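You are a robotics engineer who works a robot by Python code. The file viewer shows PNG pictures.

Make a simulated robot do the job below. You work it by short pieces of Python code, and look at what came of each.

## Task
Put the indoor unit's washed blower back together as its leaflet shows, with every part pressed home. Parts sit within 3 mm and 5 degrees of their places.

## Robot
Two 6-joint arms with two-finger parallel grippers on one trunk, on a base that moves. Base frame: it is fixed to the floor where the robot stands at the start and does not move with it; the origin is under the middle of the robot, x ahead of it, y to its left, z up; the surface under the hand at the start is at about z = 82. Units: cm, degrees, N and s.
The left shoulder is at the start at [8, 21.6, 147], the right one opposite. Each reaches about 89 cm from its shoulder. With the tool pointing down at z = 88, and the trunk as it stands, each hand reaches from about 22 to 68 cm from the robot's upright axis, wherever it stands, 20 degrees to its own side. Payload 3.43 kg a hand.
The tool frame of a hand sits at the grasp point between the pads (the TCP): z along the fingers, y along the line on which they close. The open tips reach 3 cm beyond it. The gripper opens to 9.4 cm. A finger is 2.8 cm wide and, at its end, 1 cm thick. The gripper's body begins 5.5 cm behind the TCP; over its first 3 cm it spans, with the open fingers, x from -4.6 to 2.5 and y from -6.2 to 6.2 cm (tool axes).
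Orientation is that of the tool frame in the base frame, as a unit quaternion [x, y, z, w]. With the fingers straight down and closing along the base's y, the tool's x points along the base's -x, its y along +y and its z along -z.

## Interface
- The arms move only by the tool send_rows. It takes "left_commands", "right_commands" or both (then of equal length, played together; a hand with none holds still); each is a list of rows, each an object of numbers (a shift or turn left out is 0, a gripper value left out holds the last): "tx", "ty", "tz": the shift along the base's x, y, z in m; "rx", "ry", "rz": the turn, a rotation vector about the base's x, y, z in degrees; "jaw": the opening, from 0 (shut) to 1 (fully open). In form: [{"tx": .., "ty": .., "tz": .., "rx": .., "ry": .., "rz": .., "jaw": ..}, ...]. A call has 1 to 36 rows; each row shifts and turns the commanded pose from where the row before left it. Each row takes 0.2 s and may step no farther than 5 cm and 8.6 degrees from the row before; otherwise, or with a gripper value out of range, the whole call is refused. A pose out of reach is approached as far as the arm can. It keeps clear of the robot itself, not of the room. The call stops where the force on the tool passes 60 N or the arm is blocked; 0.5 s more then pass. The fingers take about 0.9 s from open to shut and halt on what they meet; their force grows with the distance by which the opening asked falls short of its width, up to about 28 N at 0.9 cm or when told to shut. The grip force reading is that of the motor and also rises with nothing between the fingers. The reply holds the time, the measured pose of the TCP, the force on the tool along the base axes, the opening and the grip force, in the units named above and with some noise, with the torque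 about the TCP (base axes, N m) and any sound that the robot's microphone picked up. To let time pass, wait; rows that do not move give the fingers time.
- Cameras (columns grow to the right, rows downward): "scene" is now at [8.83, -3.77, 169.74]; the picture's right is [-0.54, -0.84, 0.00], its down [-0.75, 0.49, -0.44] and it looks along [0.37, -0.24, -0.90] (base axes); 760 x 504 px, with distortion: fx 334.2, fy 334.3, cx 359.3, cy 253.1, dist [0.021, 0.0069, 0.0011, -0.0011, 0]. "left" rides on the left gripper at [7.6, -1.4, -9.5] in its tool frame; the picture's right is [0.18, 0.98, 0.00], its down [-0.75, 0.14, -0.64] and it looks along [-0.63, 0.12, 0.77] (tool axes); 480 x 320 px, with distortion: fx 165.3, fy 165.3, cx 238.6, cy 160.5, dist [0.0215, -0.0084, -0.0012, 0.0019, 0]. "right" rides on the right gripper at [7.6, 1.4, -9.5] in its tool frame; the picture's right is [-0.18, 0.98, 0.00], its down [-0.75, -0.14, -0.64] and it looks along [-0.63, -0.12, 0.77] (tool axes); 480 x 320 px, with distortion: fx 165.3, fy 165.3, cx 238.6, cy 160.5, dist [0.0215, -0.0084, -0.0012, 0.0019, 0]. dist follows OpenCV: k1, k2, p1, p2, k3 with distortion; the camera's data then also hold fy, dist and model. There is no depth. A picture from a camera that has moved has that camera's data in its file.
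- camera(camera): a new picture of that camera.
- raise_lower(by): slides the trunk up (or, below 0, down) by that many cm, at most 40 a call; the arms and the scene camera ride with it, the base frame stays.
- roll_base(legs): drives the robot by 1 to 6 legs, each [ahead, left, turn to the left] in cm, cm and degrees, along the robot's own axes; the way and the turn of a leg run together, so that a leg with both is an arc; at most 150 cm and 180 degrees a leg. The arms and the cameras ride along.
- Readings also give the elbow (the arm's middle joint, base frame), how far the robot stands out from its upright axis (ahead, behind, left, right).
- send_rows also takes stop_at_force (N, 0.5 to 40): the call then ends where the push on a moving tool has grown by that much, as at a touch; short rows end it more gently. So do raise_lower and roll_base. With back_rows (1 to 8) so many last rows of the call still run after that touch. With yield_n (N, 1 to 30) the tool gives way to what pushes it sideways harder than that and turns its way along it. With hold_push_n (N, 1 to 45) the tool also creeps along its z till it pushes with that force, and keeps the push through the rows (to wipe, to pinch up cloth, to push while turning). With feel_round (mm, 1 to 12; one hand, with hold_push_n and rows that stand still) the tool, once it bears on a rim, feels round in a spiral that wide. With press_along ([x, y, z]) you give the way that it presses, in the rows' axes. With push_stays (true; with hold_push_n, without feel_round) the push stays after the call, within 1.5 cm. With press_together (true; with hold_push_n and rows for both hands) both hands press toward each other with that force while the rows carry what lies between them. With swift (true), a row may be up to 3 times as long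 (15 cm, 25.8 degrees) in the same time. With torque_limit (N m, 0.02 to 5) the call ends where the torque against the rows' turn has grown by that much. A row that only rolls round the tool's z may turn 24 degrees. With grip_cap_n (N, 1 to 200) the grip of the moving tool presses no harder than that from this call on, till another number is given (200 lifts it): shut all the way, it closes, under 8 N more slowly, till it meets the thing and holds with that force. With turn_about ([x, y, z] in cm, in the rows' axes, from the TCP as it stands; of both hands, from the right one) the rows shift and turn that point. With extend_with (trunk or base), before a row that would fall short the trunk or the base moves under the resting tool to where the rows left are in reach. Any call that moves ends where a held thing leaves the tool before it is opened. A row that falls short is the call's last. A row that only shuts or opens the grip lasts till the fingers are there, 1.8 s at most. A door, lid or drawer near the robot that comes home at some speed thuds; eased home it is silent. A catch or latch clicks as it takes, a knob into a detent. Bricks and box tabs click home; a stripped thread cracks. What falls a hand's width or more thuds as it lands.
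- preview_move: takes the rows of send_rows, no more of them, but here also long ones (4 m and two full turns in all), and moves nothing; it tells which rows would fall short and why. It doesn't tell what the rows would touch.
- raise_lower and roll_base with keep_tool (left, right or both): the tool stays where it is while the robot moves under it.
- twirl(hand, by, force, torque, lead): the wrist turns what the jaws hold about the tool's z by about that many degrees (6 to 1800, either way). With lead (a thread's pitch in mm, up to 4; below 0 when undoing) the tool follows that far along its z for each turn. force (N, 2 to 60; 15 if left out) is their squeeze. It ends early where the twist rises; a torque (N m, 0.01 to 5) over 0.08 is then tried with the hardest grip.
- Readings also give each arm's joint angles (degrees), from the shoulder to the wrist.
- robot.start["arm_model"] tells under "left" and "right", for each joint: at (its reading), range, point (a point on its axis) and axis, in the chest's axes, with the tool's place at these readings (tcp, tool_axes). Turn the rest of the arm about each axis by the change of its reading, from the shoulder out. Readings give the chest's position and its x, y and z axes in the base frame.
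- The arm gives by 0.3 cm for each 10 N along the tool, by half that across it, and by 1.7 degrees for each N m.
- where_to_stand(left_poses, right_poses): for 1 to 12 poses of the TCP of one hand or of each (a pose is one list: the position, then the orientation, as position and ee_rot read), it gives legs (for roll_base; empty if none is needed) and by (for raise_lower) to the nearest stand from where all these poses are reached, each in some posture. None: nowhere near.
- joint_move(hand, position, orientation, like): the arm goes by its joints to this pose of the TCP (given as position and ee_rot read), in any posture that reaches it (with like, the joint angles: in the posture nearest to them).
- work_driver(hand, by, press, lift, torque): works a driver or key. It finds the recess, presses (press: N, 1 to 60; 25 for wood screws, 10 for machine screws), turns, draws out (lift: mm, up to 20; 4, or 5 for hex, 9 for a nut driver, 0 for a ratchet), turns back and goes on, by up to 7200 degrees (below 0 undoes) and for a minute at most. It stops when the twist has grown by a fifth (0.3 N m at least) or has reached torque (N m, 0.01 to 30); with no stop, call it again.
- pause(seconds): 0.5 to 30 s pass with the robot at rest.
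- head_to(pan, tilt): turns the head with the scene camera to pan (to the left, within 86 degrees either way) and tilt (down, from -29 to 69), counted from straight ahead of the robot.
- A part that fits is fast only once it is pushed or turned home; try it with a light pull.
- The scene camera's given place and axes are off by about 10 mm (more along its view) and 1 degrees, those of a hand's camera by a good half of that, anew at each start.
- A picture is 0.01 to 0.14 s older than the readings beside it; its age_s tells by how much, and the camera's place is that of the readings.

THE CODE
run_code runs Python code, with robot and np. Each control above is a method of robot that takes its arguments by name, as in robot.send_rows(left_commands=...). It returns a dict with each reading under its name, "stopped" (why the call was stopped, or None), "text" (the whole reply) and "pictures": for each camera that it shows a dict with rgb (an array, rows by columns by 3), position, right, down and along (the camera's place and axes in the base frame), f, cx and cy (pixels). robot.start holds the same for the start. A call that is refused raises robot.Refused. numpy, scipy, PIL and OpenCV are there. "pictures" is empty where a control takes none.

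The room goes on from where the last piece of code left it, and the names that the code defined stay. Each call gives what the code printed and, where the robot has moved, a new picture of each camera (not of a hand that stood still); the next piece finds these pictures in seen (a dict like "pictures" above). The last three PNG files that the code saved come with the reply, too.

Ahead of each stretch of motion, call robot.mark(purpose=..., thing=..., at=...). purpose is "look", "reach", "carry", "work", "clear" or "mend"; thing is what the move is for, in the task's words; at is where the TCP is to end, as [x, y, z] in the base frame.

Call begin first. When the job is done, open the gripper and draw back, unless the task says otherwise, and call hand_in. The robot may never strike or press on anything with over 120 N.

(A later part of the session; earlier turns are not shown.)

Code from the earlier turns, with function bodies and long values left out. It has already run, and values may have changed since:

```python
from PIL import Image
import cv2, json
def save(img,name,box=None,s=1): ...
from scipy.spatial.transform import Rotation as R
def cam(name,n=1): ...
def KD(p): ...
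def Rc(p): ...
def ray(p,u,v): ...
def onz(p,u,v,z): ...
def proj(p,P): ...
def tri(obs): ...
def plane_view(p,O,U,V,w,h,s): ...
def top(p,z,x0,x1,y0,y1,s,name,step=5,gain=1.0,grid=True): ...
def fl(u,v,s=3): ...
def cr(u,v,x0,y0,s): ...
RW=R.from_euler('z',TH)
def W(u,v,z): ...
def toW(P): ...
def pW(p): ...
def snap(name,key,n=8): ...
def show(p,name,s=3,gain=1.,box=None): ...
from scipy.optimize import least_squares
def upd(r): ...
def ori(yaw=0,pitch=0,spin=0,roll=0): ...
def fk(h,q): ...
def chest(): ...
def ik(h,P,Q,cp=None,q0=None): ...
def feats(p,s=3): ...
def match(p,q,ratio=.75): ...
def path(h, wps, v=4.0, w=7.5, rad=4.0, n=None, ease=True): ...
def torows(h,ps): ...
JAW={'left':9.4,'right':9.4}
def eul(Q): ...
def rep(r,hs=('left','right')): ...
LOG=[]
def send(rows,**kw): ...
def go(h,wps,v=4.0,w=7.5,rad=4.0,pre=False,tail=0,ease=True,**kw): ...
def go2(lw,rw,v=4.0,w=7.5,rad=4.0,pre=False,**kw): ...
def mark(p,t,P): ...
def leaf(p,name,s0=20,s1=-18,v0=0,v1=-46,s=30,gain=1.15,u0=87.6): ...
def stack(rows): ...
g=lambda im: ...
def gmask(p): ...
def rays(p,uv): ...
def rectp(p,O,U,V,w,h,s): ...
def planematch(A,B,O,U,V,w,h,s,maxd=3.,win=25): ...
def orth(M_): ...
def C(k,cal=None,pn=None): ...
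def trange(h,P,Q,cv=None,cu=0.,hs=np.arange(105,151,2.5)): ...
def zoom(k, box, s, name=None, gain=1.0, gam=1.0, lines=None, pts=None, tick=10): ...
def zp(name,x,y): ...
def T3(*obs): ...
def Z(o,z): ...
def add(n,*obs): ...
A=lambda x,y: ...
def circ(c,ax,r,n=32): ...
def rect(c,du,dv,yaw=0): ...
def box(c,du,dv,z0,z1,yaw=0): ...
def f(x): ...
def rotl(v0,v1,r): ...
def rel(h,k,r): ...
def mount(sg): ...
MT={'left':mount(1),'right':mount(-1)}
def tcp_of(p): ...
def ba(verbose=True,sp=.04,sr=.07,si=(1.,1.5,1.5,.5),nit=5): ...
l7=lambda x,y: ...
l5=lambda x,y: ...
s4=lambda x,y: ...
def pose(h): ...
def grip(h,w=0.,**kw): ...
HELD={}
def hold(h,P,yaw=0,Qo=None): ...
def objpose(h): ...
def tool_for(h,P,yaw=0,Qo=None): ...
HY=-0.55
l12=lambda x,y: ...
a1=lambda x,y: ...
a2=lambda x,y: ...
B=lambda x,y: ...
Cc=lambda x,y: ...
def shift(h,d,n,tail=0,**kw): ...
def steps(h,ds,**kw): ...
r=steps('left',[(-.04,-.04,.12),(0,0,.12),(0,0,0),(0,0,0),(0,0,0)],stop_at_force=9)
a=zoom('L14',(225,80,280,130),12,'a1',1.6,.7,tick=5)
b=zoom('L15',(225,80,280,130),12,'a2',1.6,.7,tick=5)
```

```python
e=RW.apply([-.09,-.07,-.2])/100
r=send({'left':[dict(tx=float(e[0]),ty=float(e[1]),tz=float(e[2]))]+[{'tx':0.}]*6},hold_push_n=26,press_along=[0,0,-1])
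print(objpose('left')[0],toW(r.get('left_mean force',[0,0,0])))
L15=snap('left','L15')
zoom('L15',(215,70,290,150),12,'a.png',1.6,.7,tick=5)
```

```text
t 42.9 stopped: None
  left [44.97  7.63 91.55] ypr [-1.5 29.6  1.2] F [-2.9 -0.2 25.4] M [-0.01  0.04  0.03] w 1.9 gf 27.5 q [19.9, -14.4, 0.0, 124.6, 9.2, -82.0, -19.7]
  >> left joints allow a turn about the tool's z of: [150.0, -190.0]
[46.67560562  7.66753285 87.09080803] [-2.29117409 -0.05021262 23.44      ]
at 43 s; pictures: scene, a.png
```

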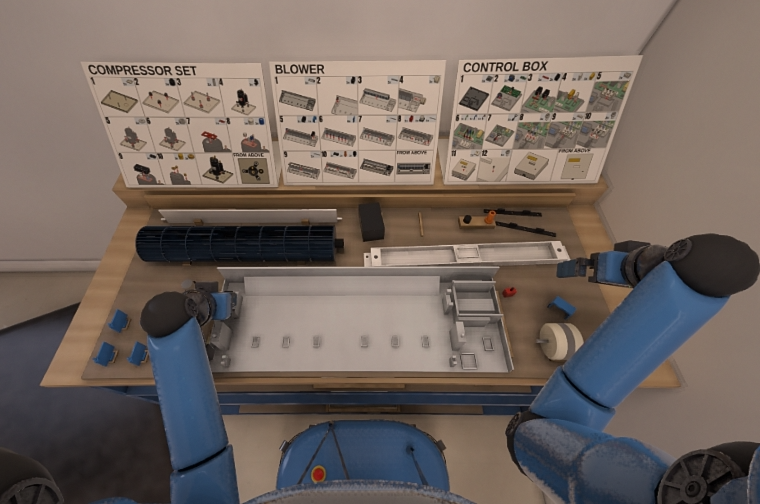

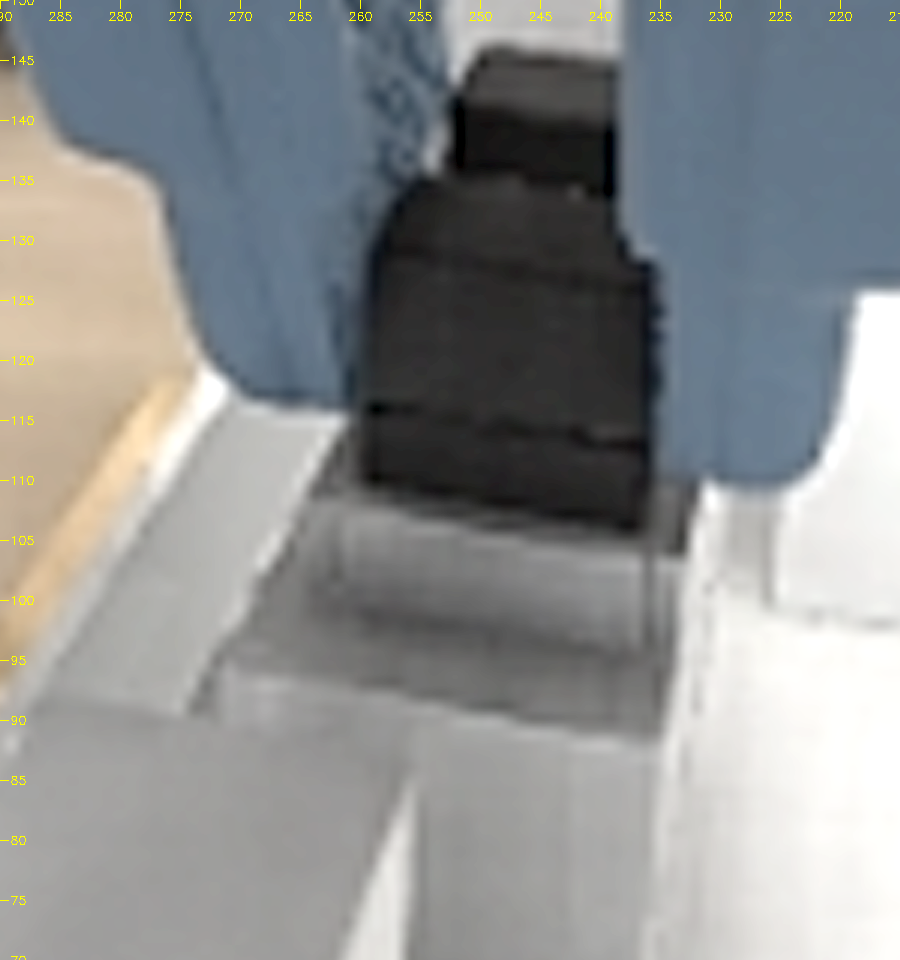

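```python
r=steps('left',[(0,0,.3),(0,0,.25),(0,0,.15),(0,0,.15),(0,0,0),(0,0,0),(0,0,0)])
print(objpose('left')[0],toW(r.get('left_mean force',[0,0,0])))
L16=snap('left','L16')
a=zoom('L15',(225,80,280,130),12,'a1',1.6,.7,tick=5);b=zoom('L16',(225,80,280,130),12,'a2',1.6,.7,tick=5)
Image.fromarray(stack([[a,b]])).save('a.png')
```

```text
t 44.4 stopped: None
  left [45.04  7.77 91.45] ypr [-1.3 29.   0.9] F [ 0.  -0.2  7.6] M [-0.01 -0.05  0.02] w 1.9 gf 27.7 q [19.9, -14.3, 0.0, 124.8, 9.3, -83.0, -19.5]
  >> left joints allow a turn about the tool's z of: [150.0, -190.0]
[46.69952194  7.78798605 86.9656052 ] [0.64036053 0.11197498 7.34      ]
at 44 s; pictures: scene, a.png
```

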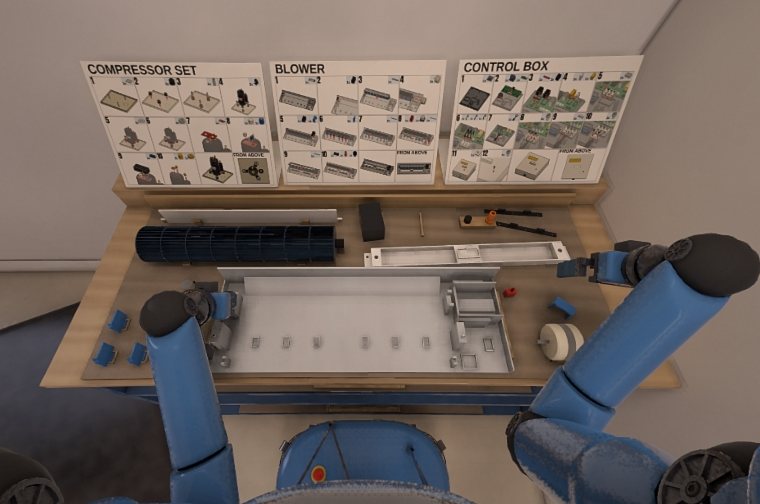

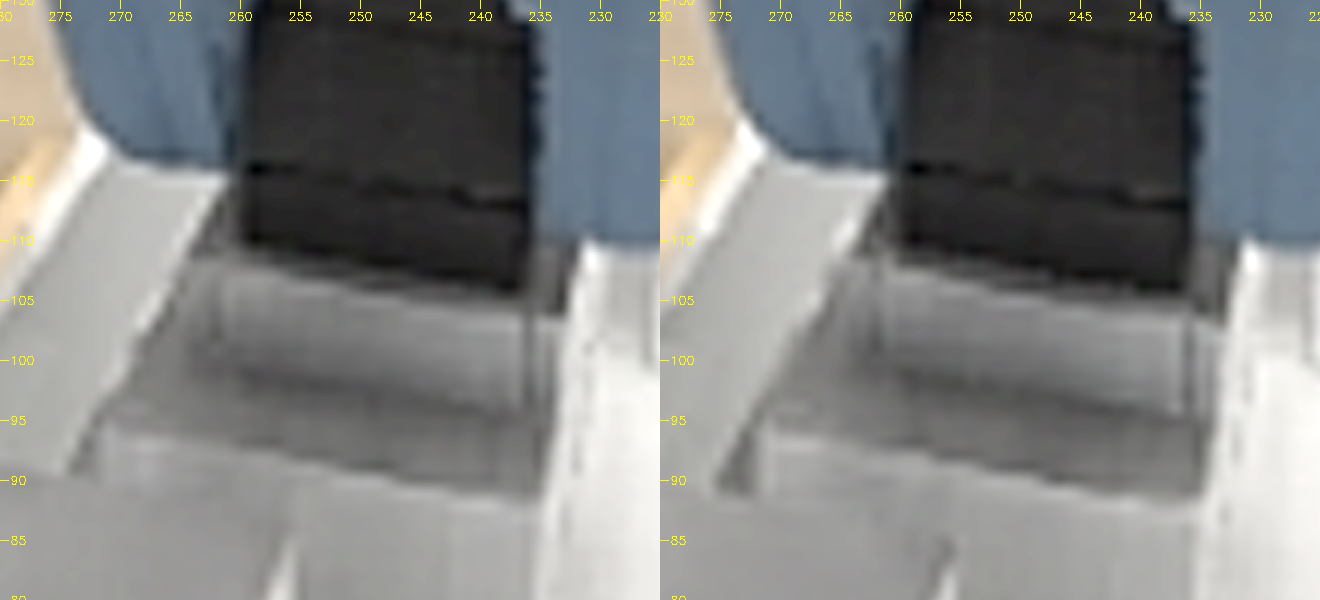

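```python
r=steps('left',[(0,0,.3),(0,0,.28),(0,0,0),(0,0,0),(0,0,0)])
print(objpose('left')[0],toW(r.get('left_mean force',[0,0,0])))
L17=snap('left','L17')
a=zoom('L16',(225,80,280,130),12,'a1',1.6,.7,tick=5);b=zoom('L17',(225,80,280,130),12,'a2',1.6,.7,tick=5)
Image.fromarray(stack([[a,b]])).save('a.png')
```

```text
t 46.1 stopped: None
  left [45.05  7.75 91.7 ] ypr [-1.2 28.7  0.8] F [1.1 0.9 0.4] M [ 0.01 -0.07  0.  ] w 1.9 gf 27.8 q [19.8, -14.2, 0.0, 125.3, 9.1, -83.7, -19.2]
  >> left joints allow a turn about the tool's z of: [150.0, -190.0]
[46.68420595  7.76493144 87.21286211] [ 0.82375987  0.00443578 -0.46      ]
at 46 s; pictures: scene, a.png
```

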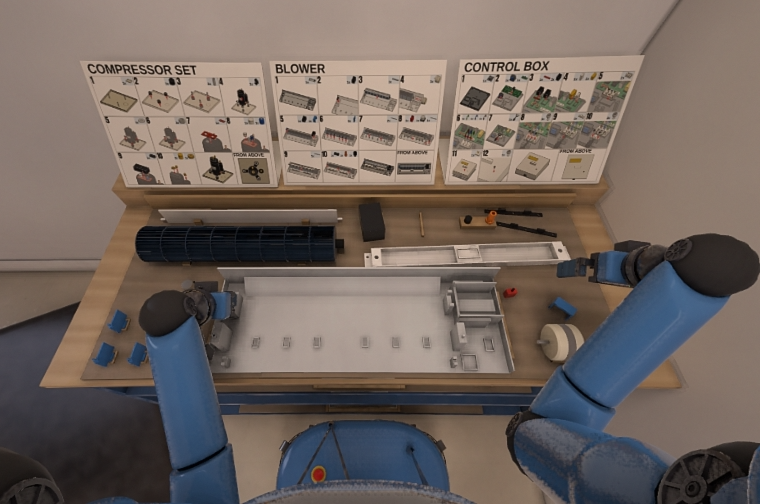

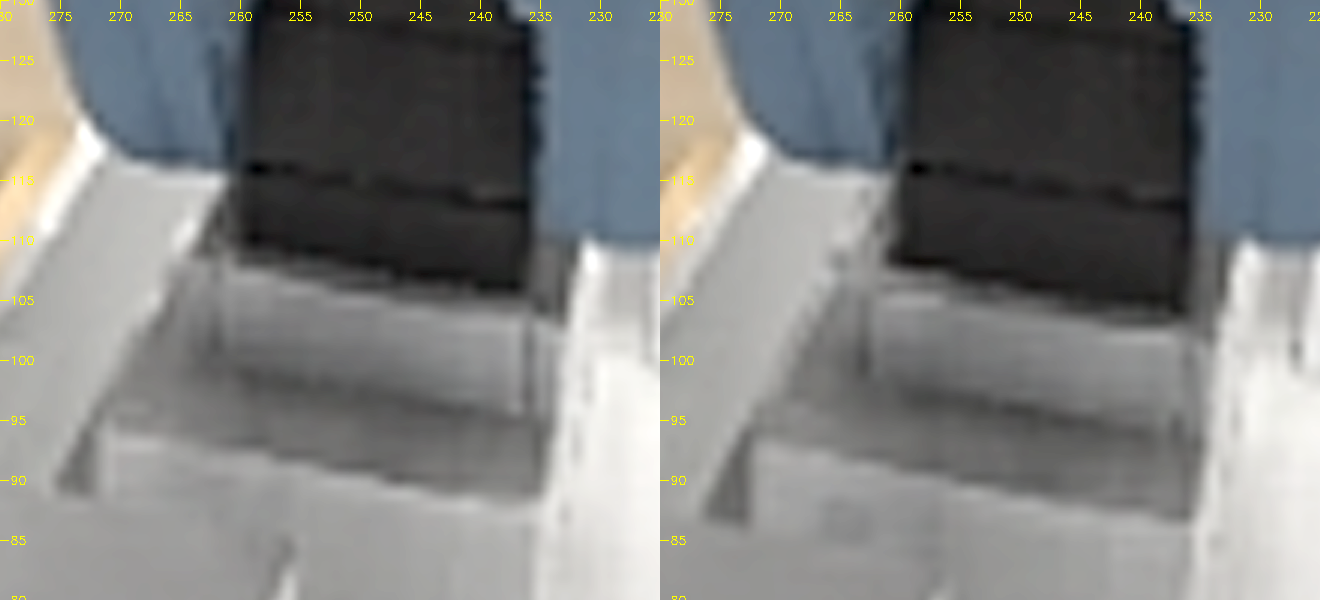

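```python
e=RW.apply([-.03,-.03,-.5])/100
r=send({'left':[dict(tx=float(e[0]),ty=float(e[1]),tz=float(e[2]))]+[{'tx':0.}]*5},hold_push_n=40,press_along=[0,0,-1])
print(objpose('left')[0],toW(r.get('left_mean force',[0,0,0])))
L18=snap('left','L18')
a=zoom('L16',(225,80,280,150),12,'a1',1.6,.7,tick=5);b=zoom('L18',(225,80,280,150),12,'a2',1.6,.7,tick=5)
Image.fromarray(stack([[a,b]])).save('a.png')
```

```text
t 47.5 stopped: None
  left [44.94  7.68 91.47] ypr [-1.5 30.4  1.2] F [ 2.7  0.9 38.4] M [-0.04 -0.24  0.04] w 1.9 gf 28.0 q [20.2, -15.1, 0.0, 124.6, 9.7, -80.7, -20.0]
  >> left joints allow a turn about the tool's z of: [150.0, -190.0]
[46.70921261  7.71584616 87.03460618] [ 2.51493341  1.17201107 34.7       ]
at 48 s; pictures: scene, right, a.png
```

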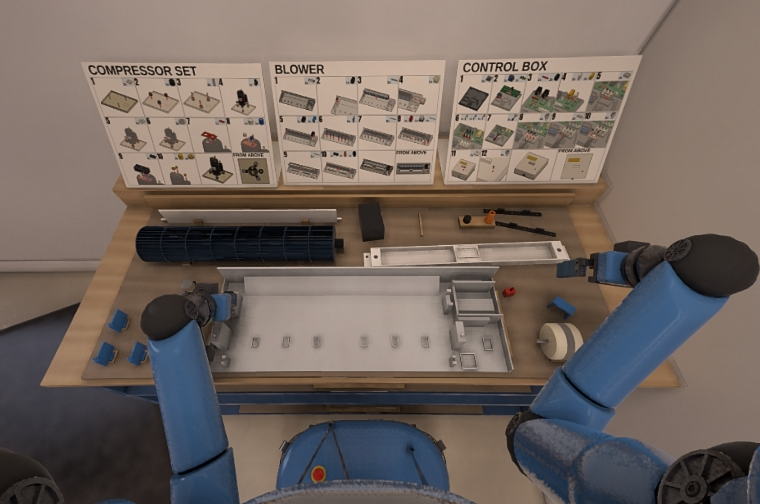

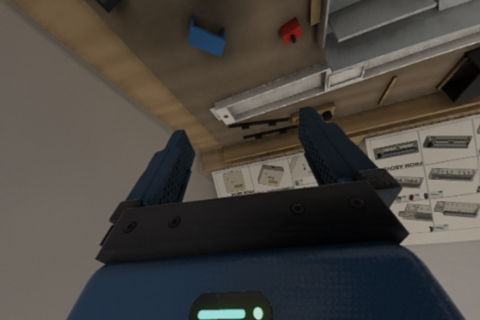

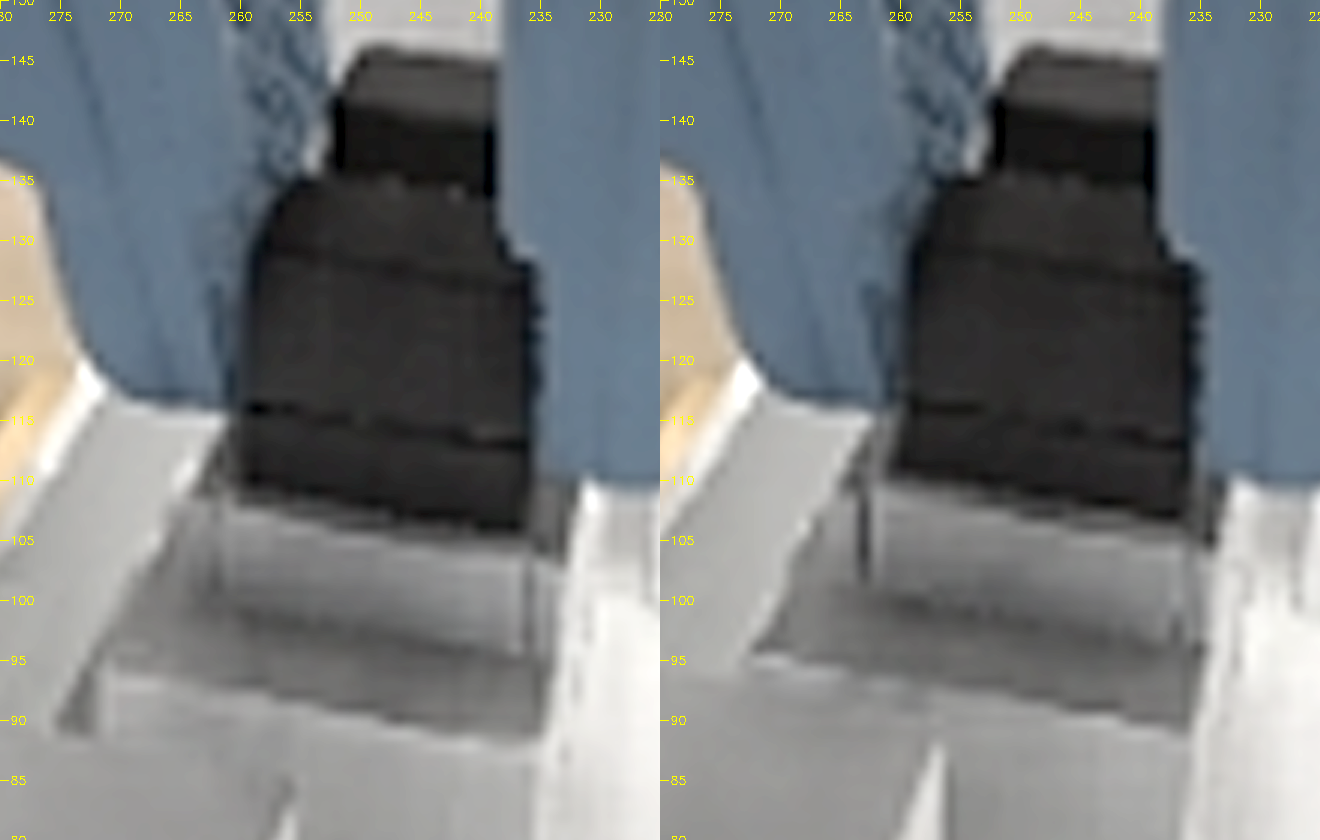

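```python
Po,Qo=objpose('left')
for y in (262,185,118,50): print((Z(zp('a1',370,y),Po[2]+2.6)-Po).round(2))
q=least_squares(f,[62,87.5,0,4.5]);ro=q.x;print(ro)
mark('clear','bearing block',(44,7.7,99))
steps('left',[(0,0,.9),(0,0,.8),(0,0,0,4.4)])
RT=18
Qr=ori(-0.55,RT,-90)
Ax=np.array([ro[0],7.6,ro[1]])
Pg=Ax-Qr.apply([0,0,1.8])
Ppre=Pg-Qr.apply([0,0,7.5])
print(Pg,Ppre,ik('left',Ppre,Qr),ik('left',Pg,Qr))
```

```text
[-1.62  0.26  2.6 ]
[-0.68  0.46  2.6 ]
[0.25 0.66 2.6 ]
[1.33 0.9  2.6 ]
[62.3647399  87.6759577   0.01086897  4.48216184]
t 48.8 stopped: None
  left [44.99  7.57 91.29] ypr [-1.4 28.7  0.8] F [0.5 0.5 0.2] M [0.   0.   0.02] w 4.44 gf 0.1 q [19.7, -14.5, 0.0, 124.8, 9.0, -82.9, -19.4]
  >> left joints allow a turn about the tool's z of: [150.0, -190.0]
[61.80853494  7.60533935 89.38785943] [59.49101426  7.62758663 96.5207833 ] (array([  11.7,   16. ,    0. ,  102.7,    3.8, -101.1, -100.8]), 0.0, array([ 24.1,   1.8, 104. ])) (array([  11.1,   16.5,    0. ,   88.8,    3.5,  -87.6, -101. ]), 0.0, array([ 24.4,   1.7, 104.1]))
at 49 s; pictures: scene, left
```

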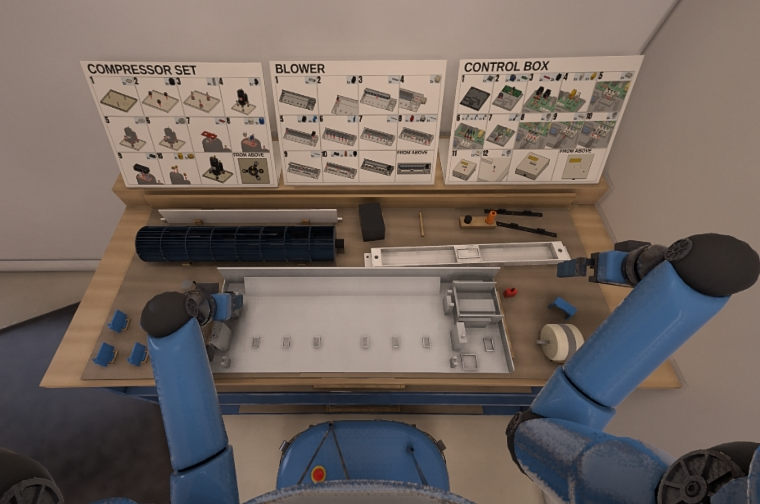

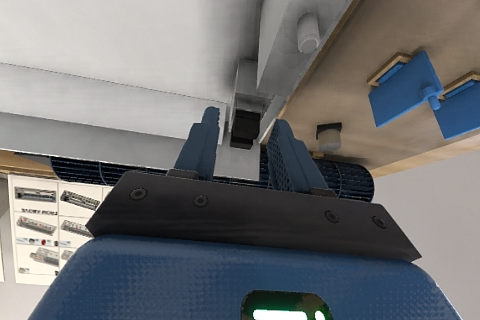

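```python
def gpts(h,w):
    P=[];sg=1 if h=='left' else -1
    for s in(1,-1):
        for z in np.arange(3,-5.6,-.45):
            th=1.0 if z>1.7 else 1.5
            for x in(-1.4,-.5,.5,1.4):
                for y in(w/2,w/2+th/2,w/2+th): P.append((x,s*y,z))
    nf=len(P)
    for z in(-5.5,-7,-8.5,-11,-14):
        for x in np.linspace(-4.6,2.5,6):
            for y in np.linspace(-6.2,6.2,9): P.append((x,y,z))
    t,q=MT[h]
    for a in(-2.3,0,2.3):
        for b in(-2.3,0,2.3):
            for c in(0.3,-2.6): P.append(tuple(t+q.apply([a,b,c])))
    return np.array(P),nf
OBS={}
def obox(n,u0,u1,v0,v1,z1,z0=80,yaw=HY):
    c=np.array([(u0+u1)/2,(v0+v1)/2,(z0+z1)/2]);hh=np.abs([u1-u0,v1-v0,z1-z0])/2;Rm=R.from_euler('z',yaw,degrees=True).as_matrix()
    def d(X):
        q=np.abs((X-c)@Rm)-hh; return np.linalg.norm(np.maximum(q,0),axis=1)+np.minimum(q.max(1),0)
    OBS[n]=d
def ocyl(n,c,r,L,yaw=HY):
    c=np.array(c,float);Rm=R.from_euler('z',yaw,degrees=True).as_matrix()
    def d(X):
        Y=(X-c)@Rm;q=np.c_[np.hypot(Y[:,0],Y[:,2])-r,np.abs(Y[:,1])-L/2]; return np.linalg.norm(np.maximum(q,0),axis=1)+np.minimum(q.max(1),0)
    OBS[n]=d
obox('table',29,90,-100,50,83.15);obox('back',52.8,53.2,-55,10.8,91.45);obox('postL',35.6,40.9,7.1,8.9,90.1);obox('pegL',36.9,37.7,7.5,8.3,91.3)
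obox('postR',35.2,40.4,-44.7,-42.9,90.1);obox('pegR',36.4,37.2,-44.2,-43.4,91.3);obox('wallL',31.3,53.2,10.4,10.8,86.3);obox('wallR',30.8,52.5,-55,-54.5,86.3)
obox('bearing',45.1,48.2,6.7,8.7,89.65);obox('mwF',41.7,42.15,-54.2,-44.8,89.25);obox('mwB',49.8,50.2,-54.2,-44.8,89.25);obox('fork',44.4,48.1,-43.7,-42.5,89.3)
obox('riser',76.6,82,-90,40,89.5,yaw=0)
ocyl('rotor',(62.35,7.6,87.65),4.5,47.5);obox('cover',64.5,75.5,-29,-22.5,89.6);obox('pan',57,63,-76,-24,85.6,yaw=1.5)
obox('vanes',32,46,15,36,88.5,yaw=0);obox('louver',73.5,74.5,-16,32,88.3);ocyl('motor',(36,-68,87),4,7);obox('stepper',50.4,53.5,18,21.5,85.9)
def clear(h,ps,skip=(),extra=None,thr=2.):
    out={}
    for i,(P,Q,j) in enumerate(ps):
        G,nf=gpts(h,j if j is not None else JAW[h]); X=P+Q.apply(G)
        if extra is not None: t,q=HELD[h]; X=np.vstack([X,P+Q.apply(t+q.apply(extra))])
        for n,d in OBS.items():
            if n in skip: continue
            dd=d(X);k=int(dd.argmin())
            if dd[k]<thr and (n not in out or dd[k]<out[n][0]): out[n]=(round(float(dd[k]),2),i,'finger' if k<nf else 'held' if k>=len(G) else 'cam' if k>=len(G)-18 else 'body')
    return out
def chk(h,wps,skip=(),extra=None,cp=None,thr=2.,**kw):
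    ps=path(h,wps,**kw); q=None; bad=[]
    for i,(P,Q,j) in enumerate(ps):
        q,e,el=ik(h,P,Q,cp,q)
        if e>.05: bad.append((i,e))
    kw2=dict(kw); kw2['n']=4*len(ps); kw2['ease']=False
    print(h,len(ps),'rows; short:',bad,'end q',q,'clear',{k:(v[0],v[1]//4,v[2]) for k,v in clear(h,path(h,wps,**kw2),skip,extra,thr).items()})
Qr=ori(-0.6,RT,-90);Ppre=Pg-Qr.apply([0,0,8])
P0,Q0=pose('left')
w=[(P0+[-.5,0,7],Q0,4.4),((53,7.6,101),ori(-.6,24,-55),9.4),(Ppre,Qr,9.4)]
chk('left',w,w=8.3)
mark('reach','rotor',Pg)
go('left',w,w=8.3,tail=2)
L19=snap('left','L19');S8=snap('scene','S8')
show(L19,'a.png',3,1.5)
```

```text
left 14 rows; short: [] end q [  11.8   16.1    0.   103.6    3.8 -102.  -100.8] clear {'bearing': (1.08, 0, 'finger'), 'back': (1.44, 13, 'finger')}
t 52.1 stopped: None
  left [59.06  7.53 96.97] ypr [-90.6  -0.   17.8] F [ 0.1  0.4 -0.4] M [-0.01 -0.   -0.01] w 9.32 gf 0.0 q [11.6, 15.9, 0.0, 104.0, 3.8, -102.4, -100.5]
  >> left joints allow a turn about the tool's z of: [70.0, -270.0]
at 52 s; pictures: scene, left, a.png
```

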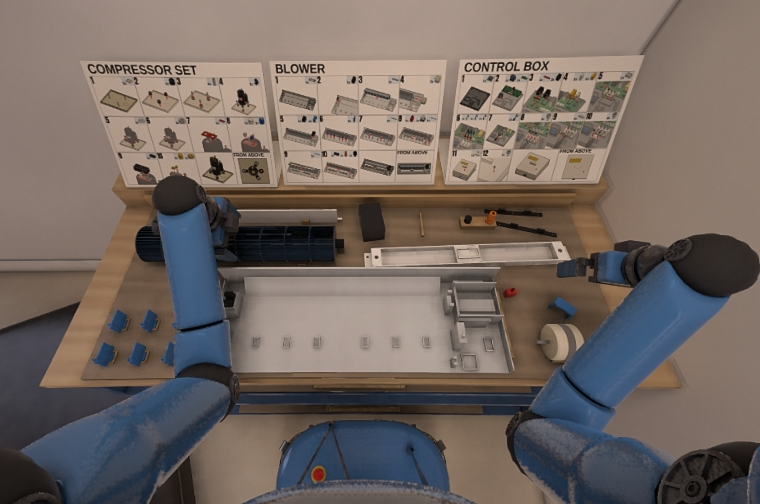

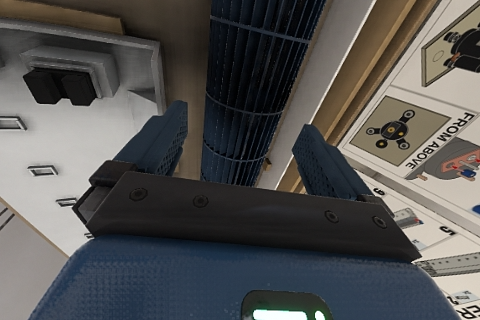

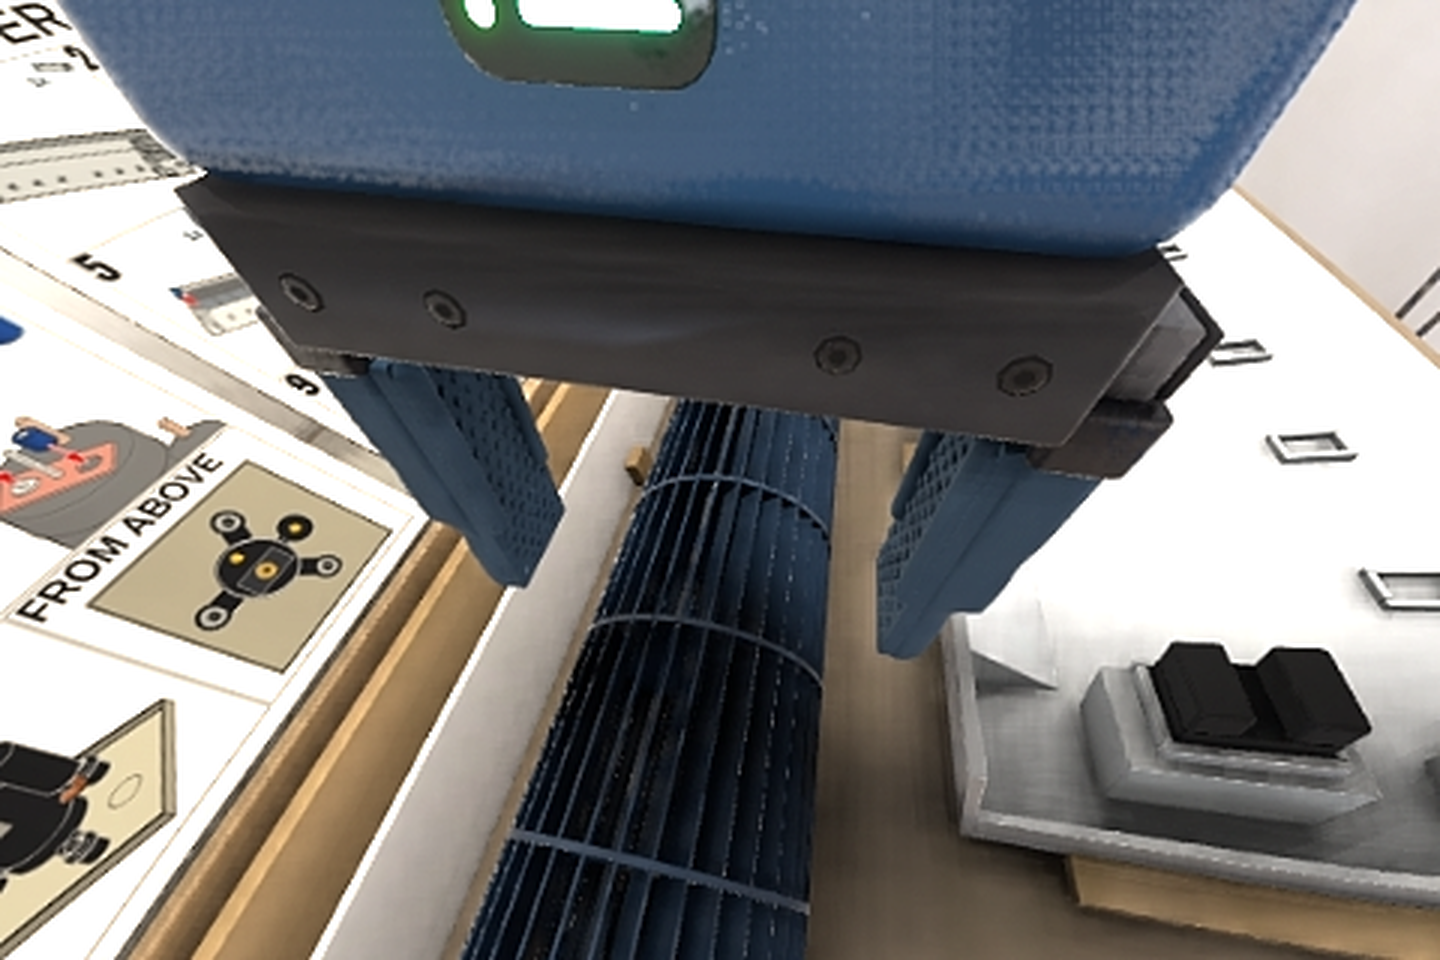

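```python
def edge_pts(k,P0,P1,n,rng=3.,sign=0,ch=None,sm=1.0):
    # strongest edge across the projected 3D segment; sign>0: brighter on the right of the picture direction
    p=C(k); im=p['rgb'].astype(np.float32); im=im.mean(2) if ch is None else im@np.array(ch,np.float32)
    X=np.linspace(np.array(P0,float),np.array(P1,float),n); uv=proj(p,X); t=proj(p,X+(X[-1]-X[0])*1e-3)-uv; t/=np.linalg.norm(t,axis=1)[:,None]; nn=np.c_[-t[:,1],t[:,0]]
    s=np.arange(-rng-1,rng+1.01,.1); out=[]
    for a,tt,m in zip(uv,t,nn):
        if not(3<a[0]<im.shape[1]-3 and 3<a[1]<im.shape[0]-3): continue
        G=a+s[:,None,None]*m+np.linspace(-sm,sm,5)[None,:,None]*tt
        pr=cv2.remap(im,G[...,0].astype(np.float32),G[...,1].astype(np.float32),cv2.INTER_CUBIC).mean(1)
        g=pr[12:]-pr[:-12]; g=g*sign if sign else np.abs(g); i=int(g.argmax())
        if 0<i<len(g)-1: out.append((k,*(a+s[i+6]*m),float(g[i])))
    return out
def sil_lines(k,c,yaw_s,r,v0,v1):
    o=C(k)['position']; out=[]
    for sg in(1,-1):
        L=[]
        for v in(v0,v1):
            a=np.array([c[0]+yaw_s*(v-10),v,c[1]]); d=np.array([o[0]-(c[0]+yaw_s*(o[1]-10)),0,o[2]-c[1]]); D=np.linalg.norm(d); d/=D; e=np.array([d[2],0,-d[0]])*sg
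            L.append(a+r*(d*r/D+e*np.sqrt(1-(r/D)**2)))
        out.append(L)
    return out
obs=[]
for k,v0,v1 in [('L19',-6,15),('L0',-8,22),('L1',-14,8),('S7',-12,28),('S4',-12,28)]:
    for L in sil_lines(k,ro[:2],ro[2],ro[3],v0,v1):
        e=edge_pts(k,L[0],L[1],25,2.5,0,ch=[1,0,0]); obs+=[x[:3] for x in e if x[3]>8]
def frot(x):
    c=np.array([x[0],10,x[1]]);ax=np.array([x[2],1,0]);ax/=np.linalg.norm(ax);o=[]
    for (p,d),k in zip(rr,obs):
        n=np.cross(d,ax);n/=np.linalg.norm(n);o.append((abs((p-c)@n)-x[3])*(.4 if k[0][0]=='S' else 1))
    return np.array(o)
cs={k:C(k) for k in {o[0] for o in obs}}; rr=[ray(cs[k],u,v) for k,u,v in obs]
q=least_squares(frot,ro,loss='soft_l1',f_scale=.05);ro=q.x;print(ro,{k:np.round([np.median(q.fun[[o[0]==k for o in obs]]),np.std(q.fun[[o[0]==k for o in obs]])],2) for k in cs})
Pt,Qt=pose('left');print(Qt.inv().apply(np.array([ro[0]+ro[2]*(7.6-10),7.6,ro[1]])-Pt))
ls=sum([rotl(v,v,ro[3])[:1] for v in 7.7+np.arange(-4,5)*5.9],[])
zoom('L19',(190,0,340,190),5,'a.png',2,.6,lines=ls)
zoom('S7',(125,205,365,275),6,'b.png',2,.6,lines=[ls[0],ls[4],ls[-1]]+rotl(-16,-18,1.1))
```

```text
[62.38433165 87.50348766  0.00937863  4.54261202] {'L0': array([0.  , 0.04]), 'S4': array([-0.07,  0.11]), 'L1': array([-0.02,  0.08]), 'S7': array([0.02, 0.07]), 'L19': array([0.04, 0.1 ])}
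[ 0.09766652  0.24334791 10.02248815]
at 52 s; pictures: a.png, b.png
```

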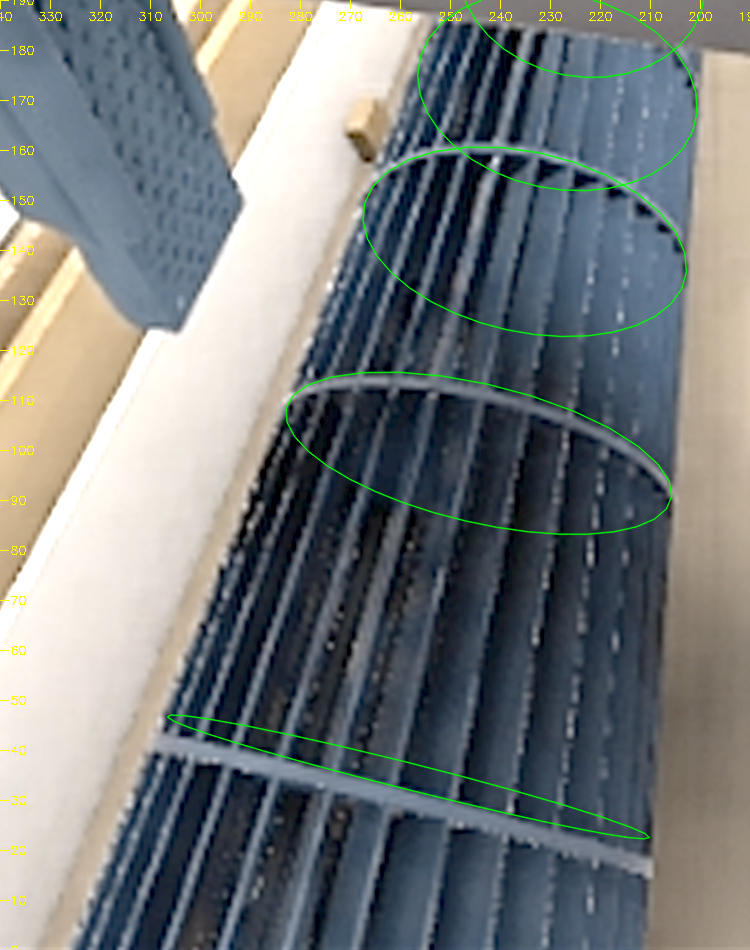

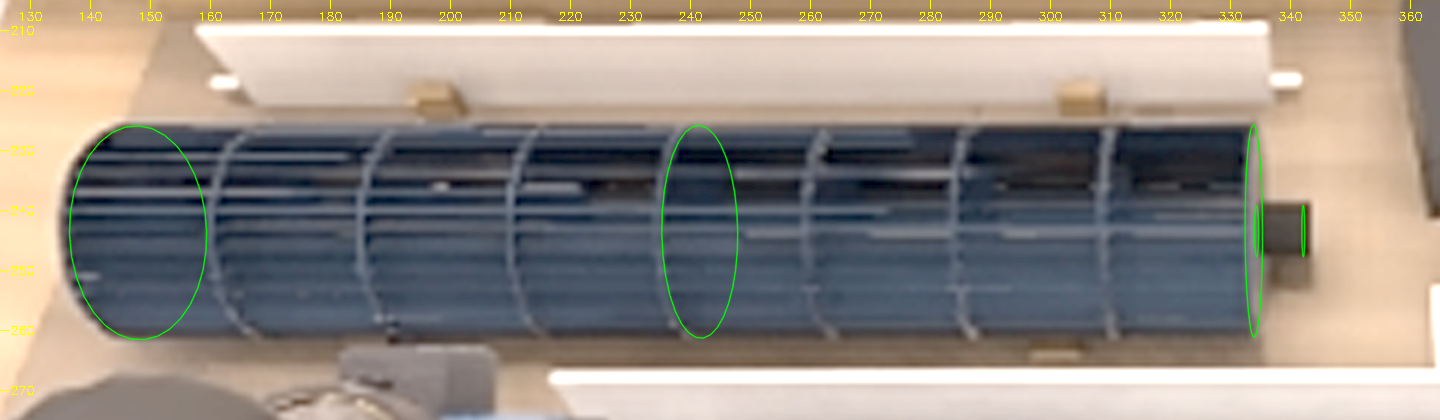

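```python
o=C('L19')['position']
def tang(k,a,b,c,ys):
    p=C(k);ang=[]
    for u,v in(a,b):
        oo,d=ray(p,u,v); ang.append(np.arctan2(d[0]-ys*d[1],-d[2]))
    m=np.mean(ang);hf=abs(ang[0]-ang[1])/2;D=(oo[2]-c)/np.cos(m)
    return np.round([oo[0]-ys*(oo[1]-7.9)+D*np.sin(m),D*np.sin(hf)],2)
for z in(87.5,87.65):print(tang('L19',(310.3,41.5),(209.5,16.3),z,.0094),tang('L19',(282.6,108.5),(205.5,90.5),z,.0094))
Ax=np.array([62.38,7.85,87.58])
Qr=ori(-0.55,RT,-90)
Pg=Ax-Qr.apply([0,0,1.7]);Pm=Ax-Qr.apply([0,0,5.0])
w=[(Pm,Qr,9.4)]
chk('left',w+[(Pg,Qr,9.4)])
rows=torows('left',path('left',w,v=1.5));rows[0]['jaw']=1.0
send({'left':rows+[{'tx':0.}]*2})
Pt,Qt=pose('left');print(Qt.inv().apply(Ax-Pt))
L20=snap('left','L20')
ro=np.array([62.40,87.58,.0094,4.55])
ls=sum([rotl(v,v,ro[3])[:1] for v in 7.87+np.arange(-4,5)*5.98],[])
zoom('L20',(150,0,380,190),5,'a.png',2,.6,lines=ls)
```

```text
[62.39  4.66] [62.33  4.54]
[62.32  4.62] [62.27  4.5 ]
left 3 rows; short: [] end q [  11.4   16.6    0.    88.2    3.6  -87.2 -101.4] clear {'back': (0.93, 0, 'finger'), 'rotor': (0.2, 2, 'finger'), 'table': (1.43, 2, 'finger')}
t 53.8 stopped: None
  left [60.98  7.99 92.51] ypr [-90.6  -0.   18.3] F [ 0.2 -0.1 -0.7] M [-0.04  0.02 -0.03] w 9.32 gf 0.1 q [11.8, 16.0, 0.0, 95.0, 3.9, -93.1, -101.2]
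  >> left joints allow a turn about the tool's z of: [70.0, -270.0]
[-0.12332071 -0.21480048  5.12164956]
at 54 s; pictures: scene, left, a.png
```

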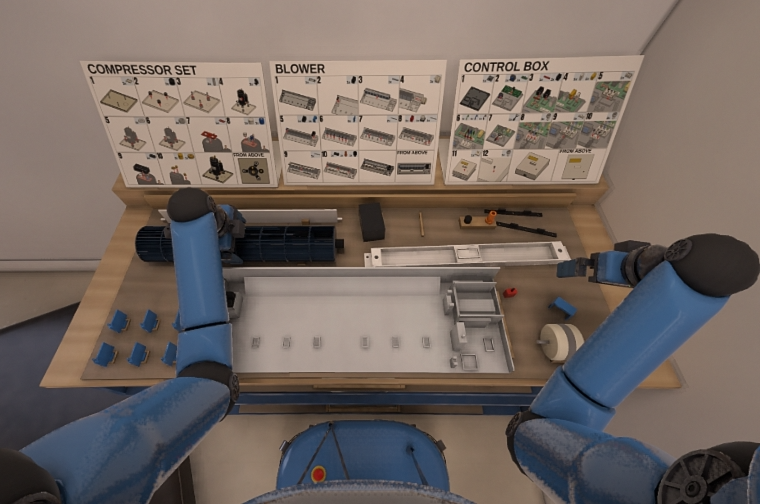

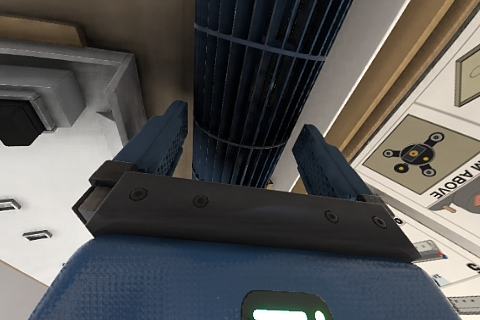

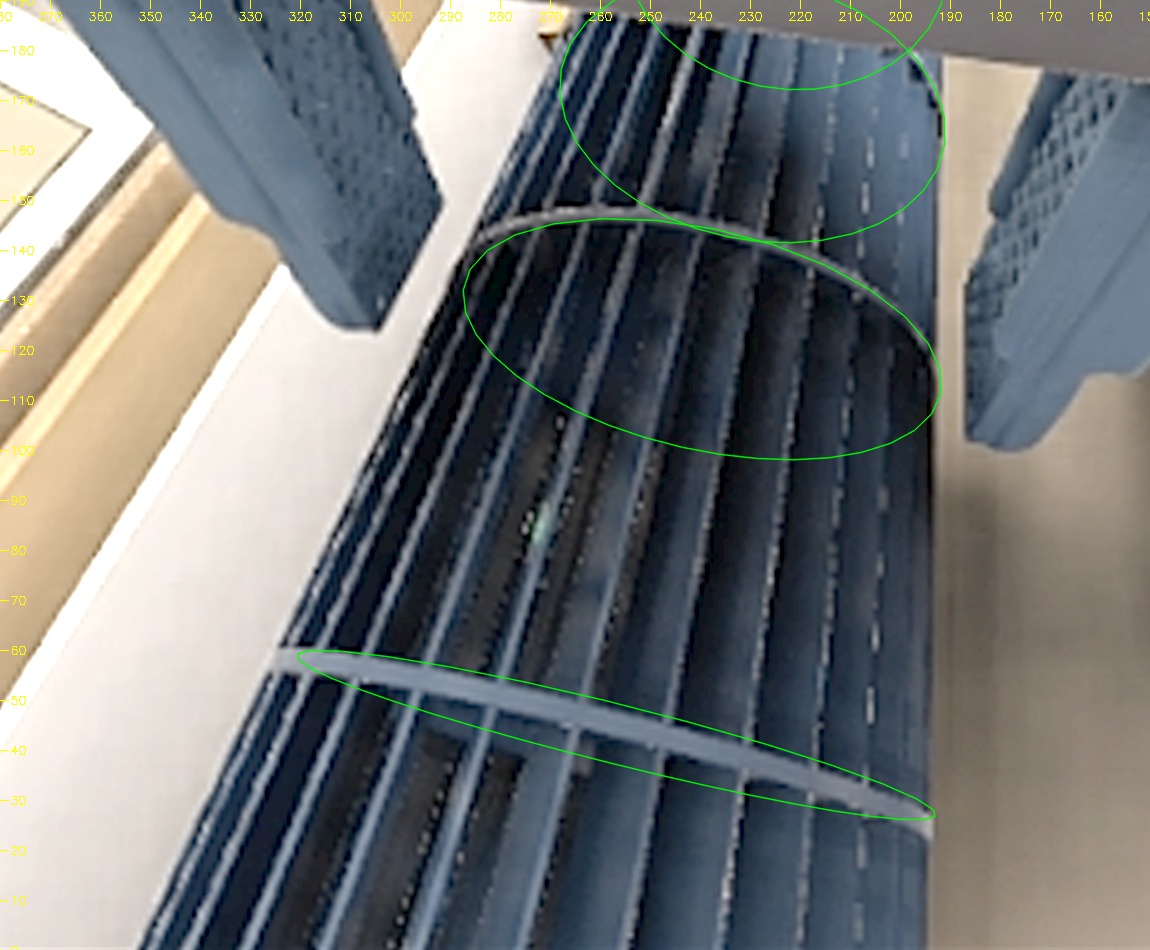

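```python
def fitcyl(sets,x0,fix=None,ch=[1,0,0],rng=4.):
    global obs,rr
    obs=[]
    for k,v0,v1 in sets:
        for j,L in enumerate(sil_lines(k,x0[:2],x0[2],x0[3],v0,v1)):
            obs+=[x[:3] for x in edge_pts(k,L[0],L[1],25,rng,0,ch=ch) if x[3]>8]
    cs={k:C(k) for k in {o[0] for o in obs}}; rr=[ray(cs[k],u,v) for k,u,v in obs]
    g=frot if fix is None else (lambda x:np.r_[frot(x),100*(x[1]-fix)])
    q=least_squares(g,x0,loss='soft_l1',f_scale=.05); return q.x,frot(q.x)
x,e=fitcyl([('L20',0,15.5)],ro,87.58);print(x,e.round(2))
x,e=fitcyl([('L19',-6,16)],ro,87.58);print(x,e.round(2))
zoom('L20',(150,0,380,190),5,'a.png',2,.6,lines=sil_lines('L20',ro[:2],ro[2],ro[3],-5,17)+ls[5:6])
```

```text
[62.59241176 87.58000075  0.01093181  4.65850019] [ 0.08  0.03 -0.44 -0.02 -0.01 -0.01 -0.02 -0.   -0.02 -0.   -0.01  0.03 -0.01  0.01 -0.01  0.02 -0.01  0.01  0.    0.01  0.01  0.01 -0.01  0.    0.    0.02  0.01 -0.05 -0.05 -0.03 -0.03 -0.02  0.44
  0.44  0.44 -0.02 -0.   -0.01 -0.    0.01  0.02 -0.01 -0.01 -0.01  0.01]
[62.35757098 87.58000048  0.01264602  4.54116367] [-0.55  0.03  0.02  0.06  0.01 -0.37 -0.04 -0.03 -0.04  0.02 -0.02  0.01 -0.01  0.03 -0.02  0.04  0.09  0.    0.03  0.02 -0.   -0.03 -0.03  0.03  0.01 -0.22 -0.02  0.01  0.03 -0.04  0.    0.   -0.03
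  0.02 -0.03  0.01  0.03 -0.    0.03 -0.07  0.06  0.03  0.01 -0.   -0.03  0.02 -0.01]
at 54 s; pictures: a.png
```

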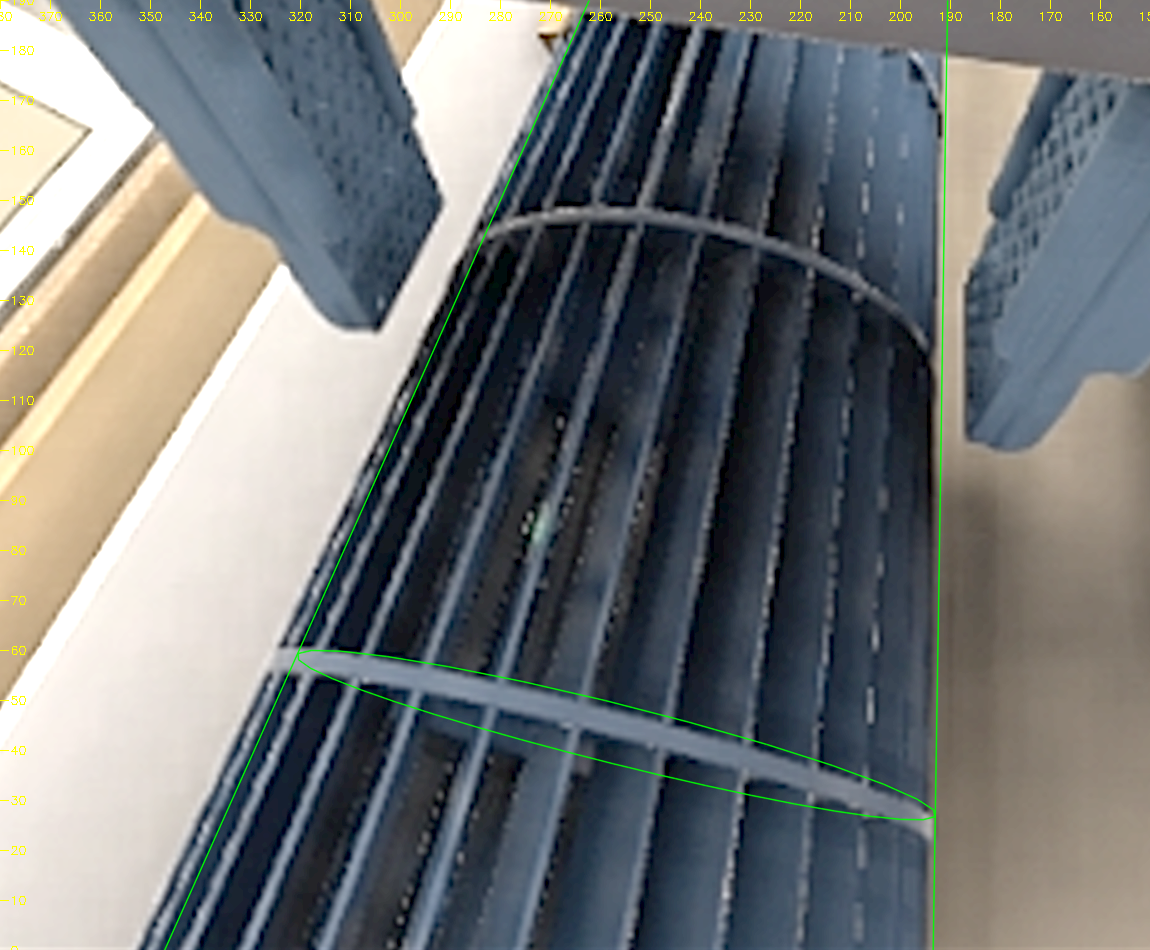

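```python
Pt,Qt=pose('left')
d=Qt.apply([0,-.04,3.25])+[0,-.1,0]
shift('left',d,7,tail=1,stop_at_force=8)
L21=snap('left','L21')
x,e=fitcyl([('L21',2,15.5)],np.array([62.55,87.58,.01,4.7]),87.58,rng=6);print(x,np.median(np.abs(e)))
Pt,Qt=pose('left');print(Qt.inv().apply(np.array([x[0]+x[2]*(7.9-10),7.9,x[1]])-Pt))
show(L21,'a.png',3,1.6)
```

```text
t 55.7 stopped: None
  left [61.84  7.87 89.43] ypr [-90.6   0.   18.4] F [-0.8  0.3 -0.1] M [ 0.01 -0.02  0.01] w 9.32 gf 0.1 q [11.6, 16.4, 0.0, 88.9, 3.8, -87.4, -101.3]
  >> left joints allow a turn about the tool's z of: [70.0, -270.0]
[62.52590157 87.58000115  0.01084801  4.65928366] 0.04015625626964159
[0.04057818 0.04557132 1.96797953]
at 56 s; pictures: scene, left, a.png
```

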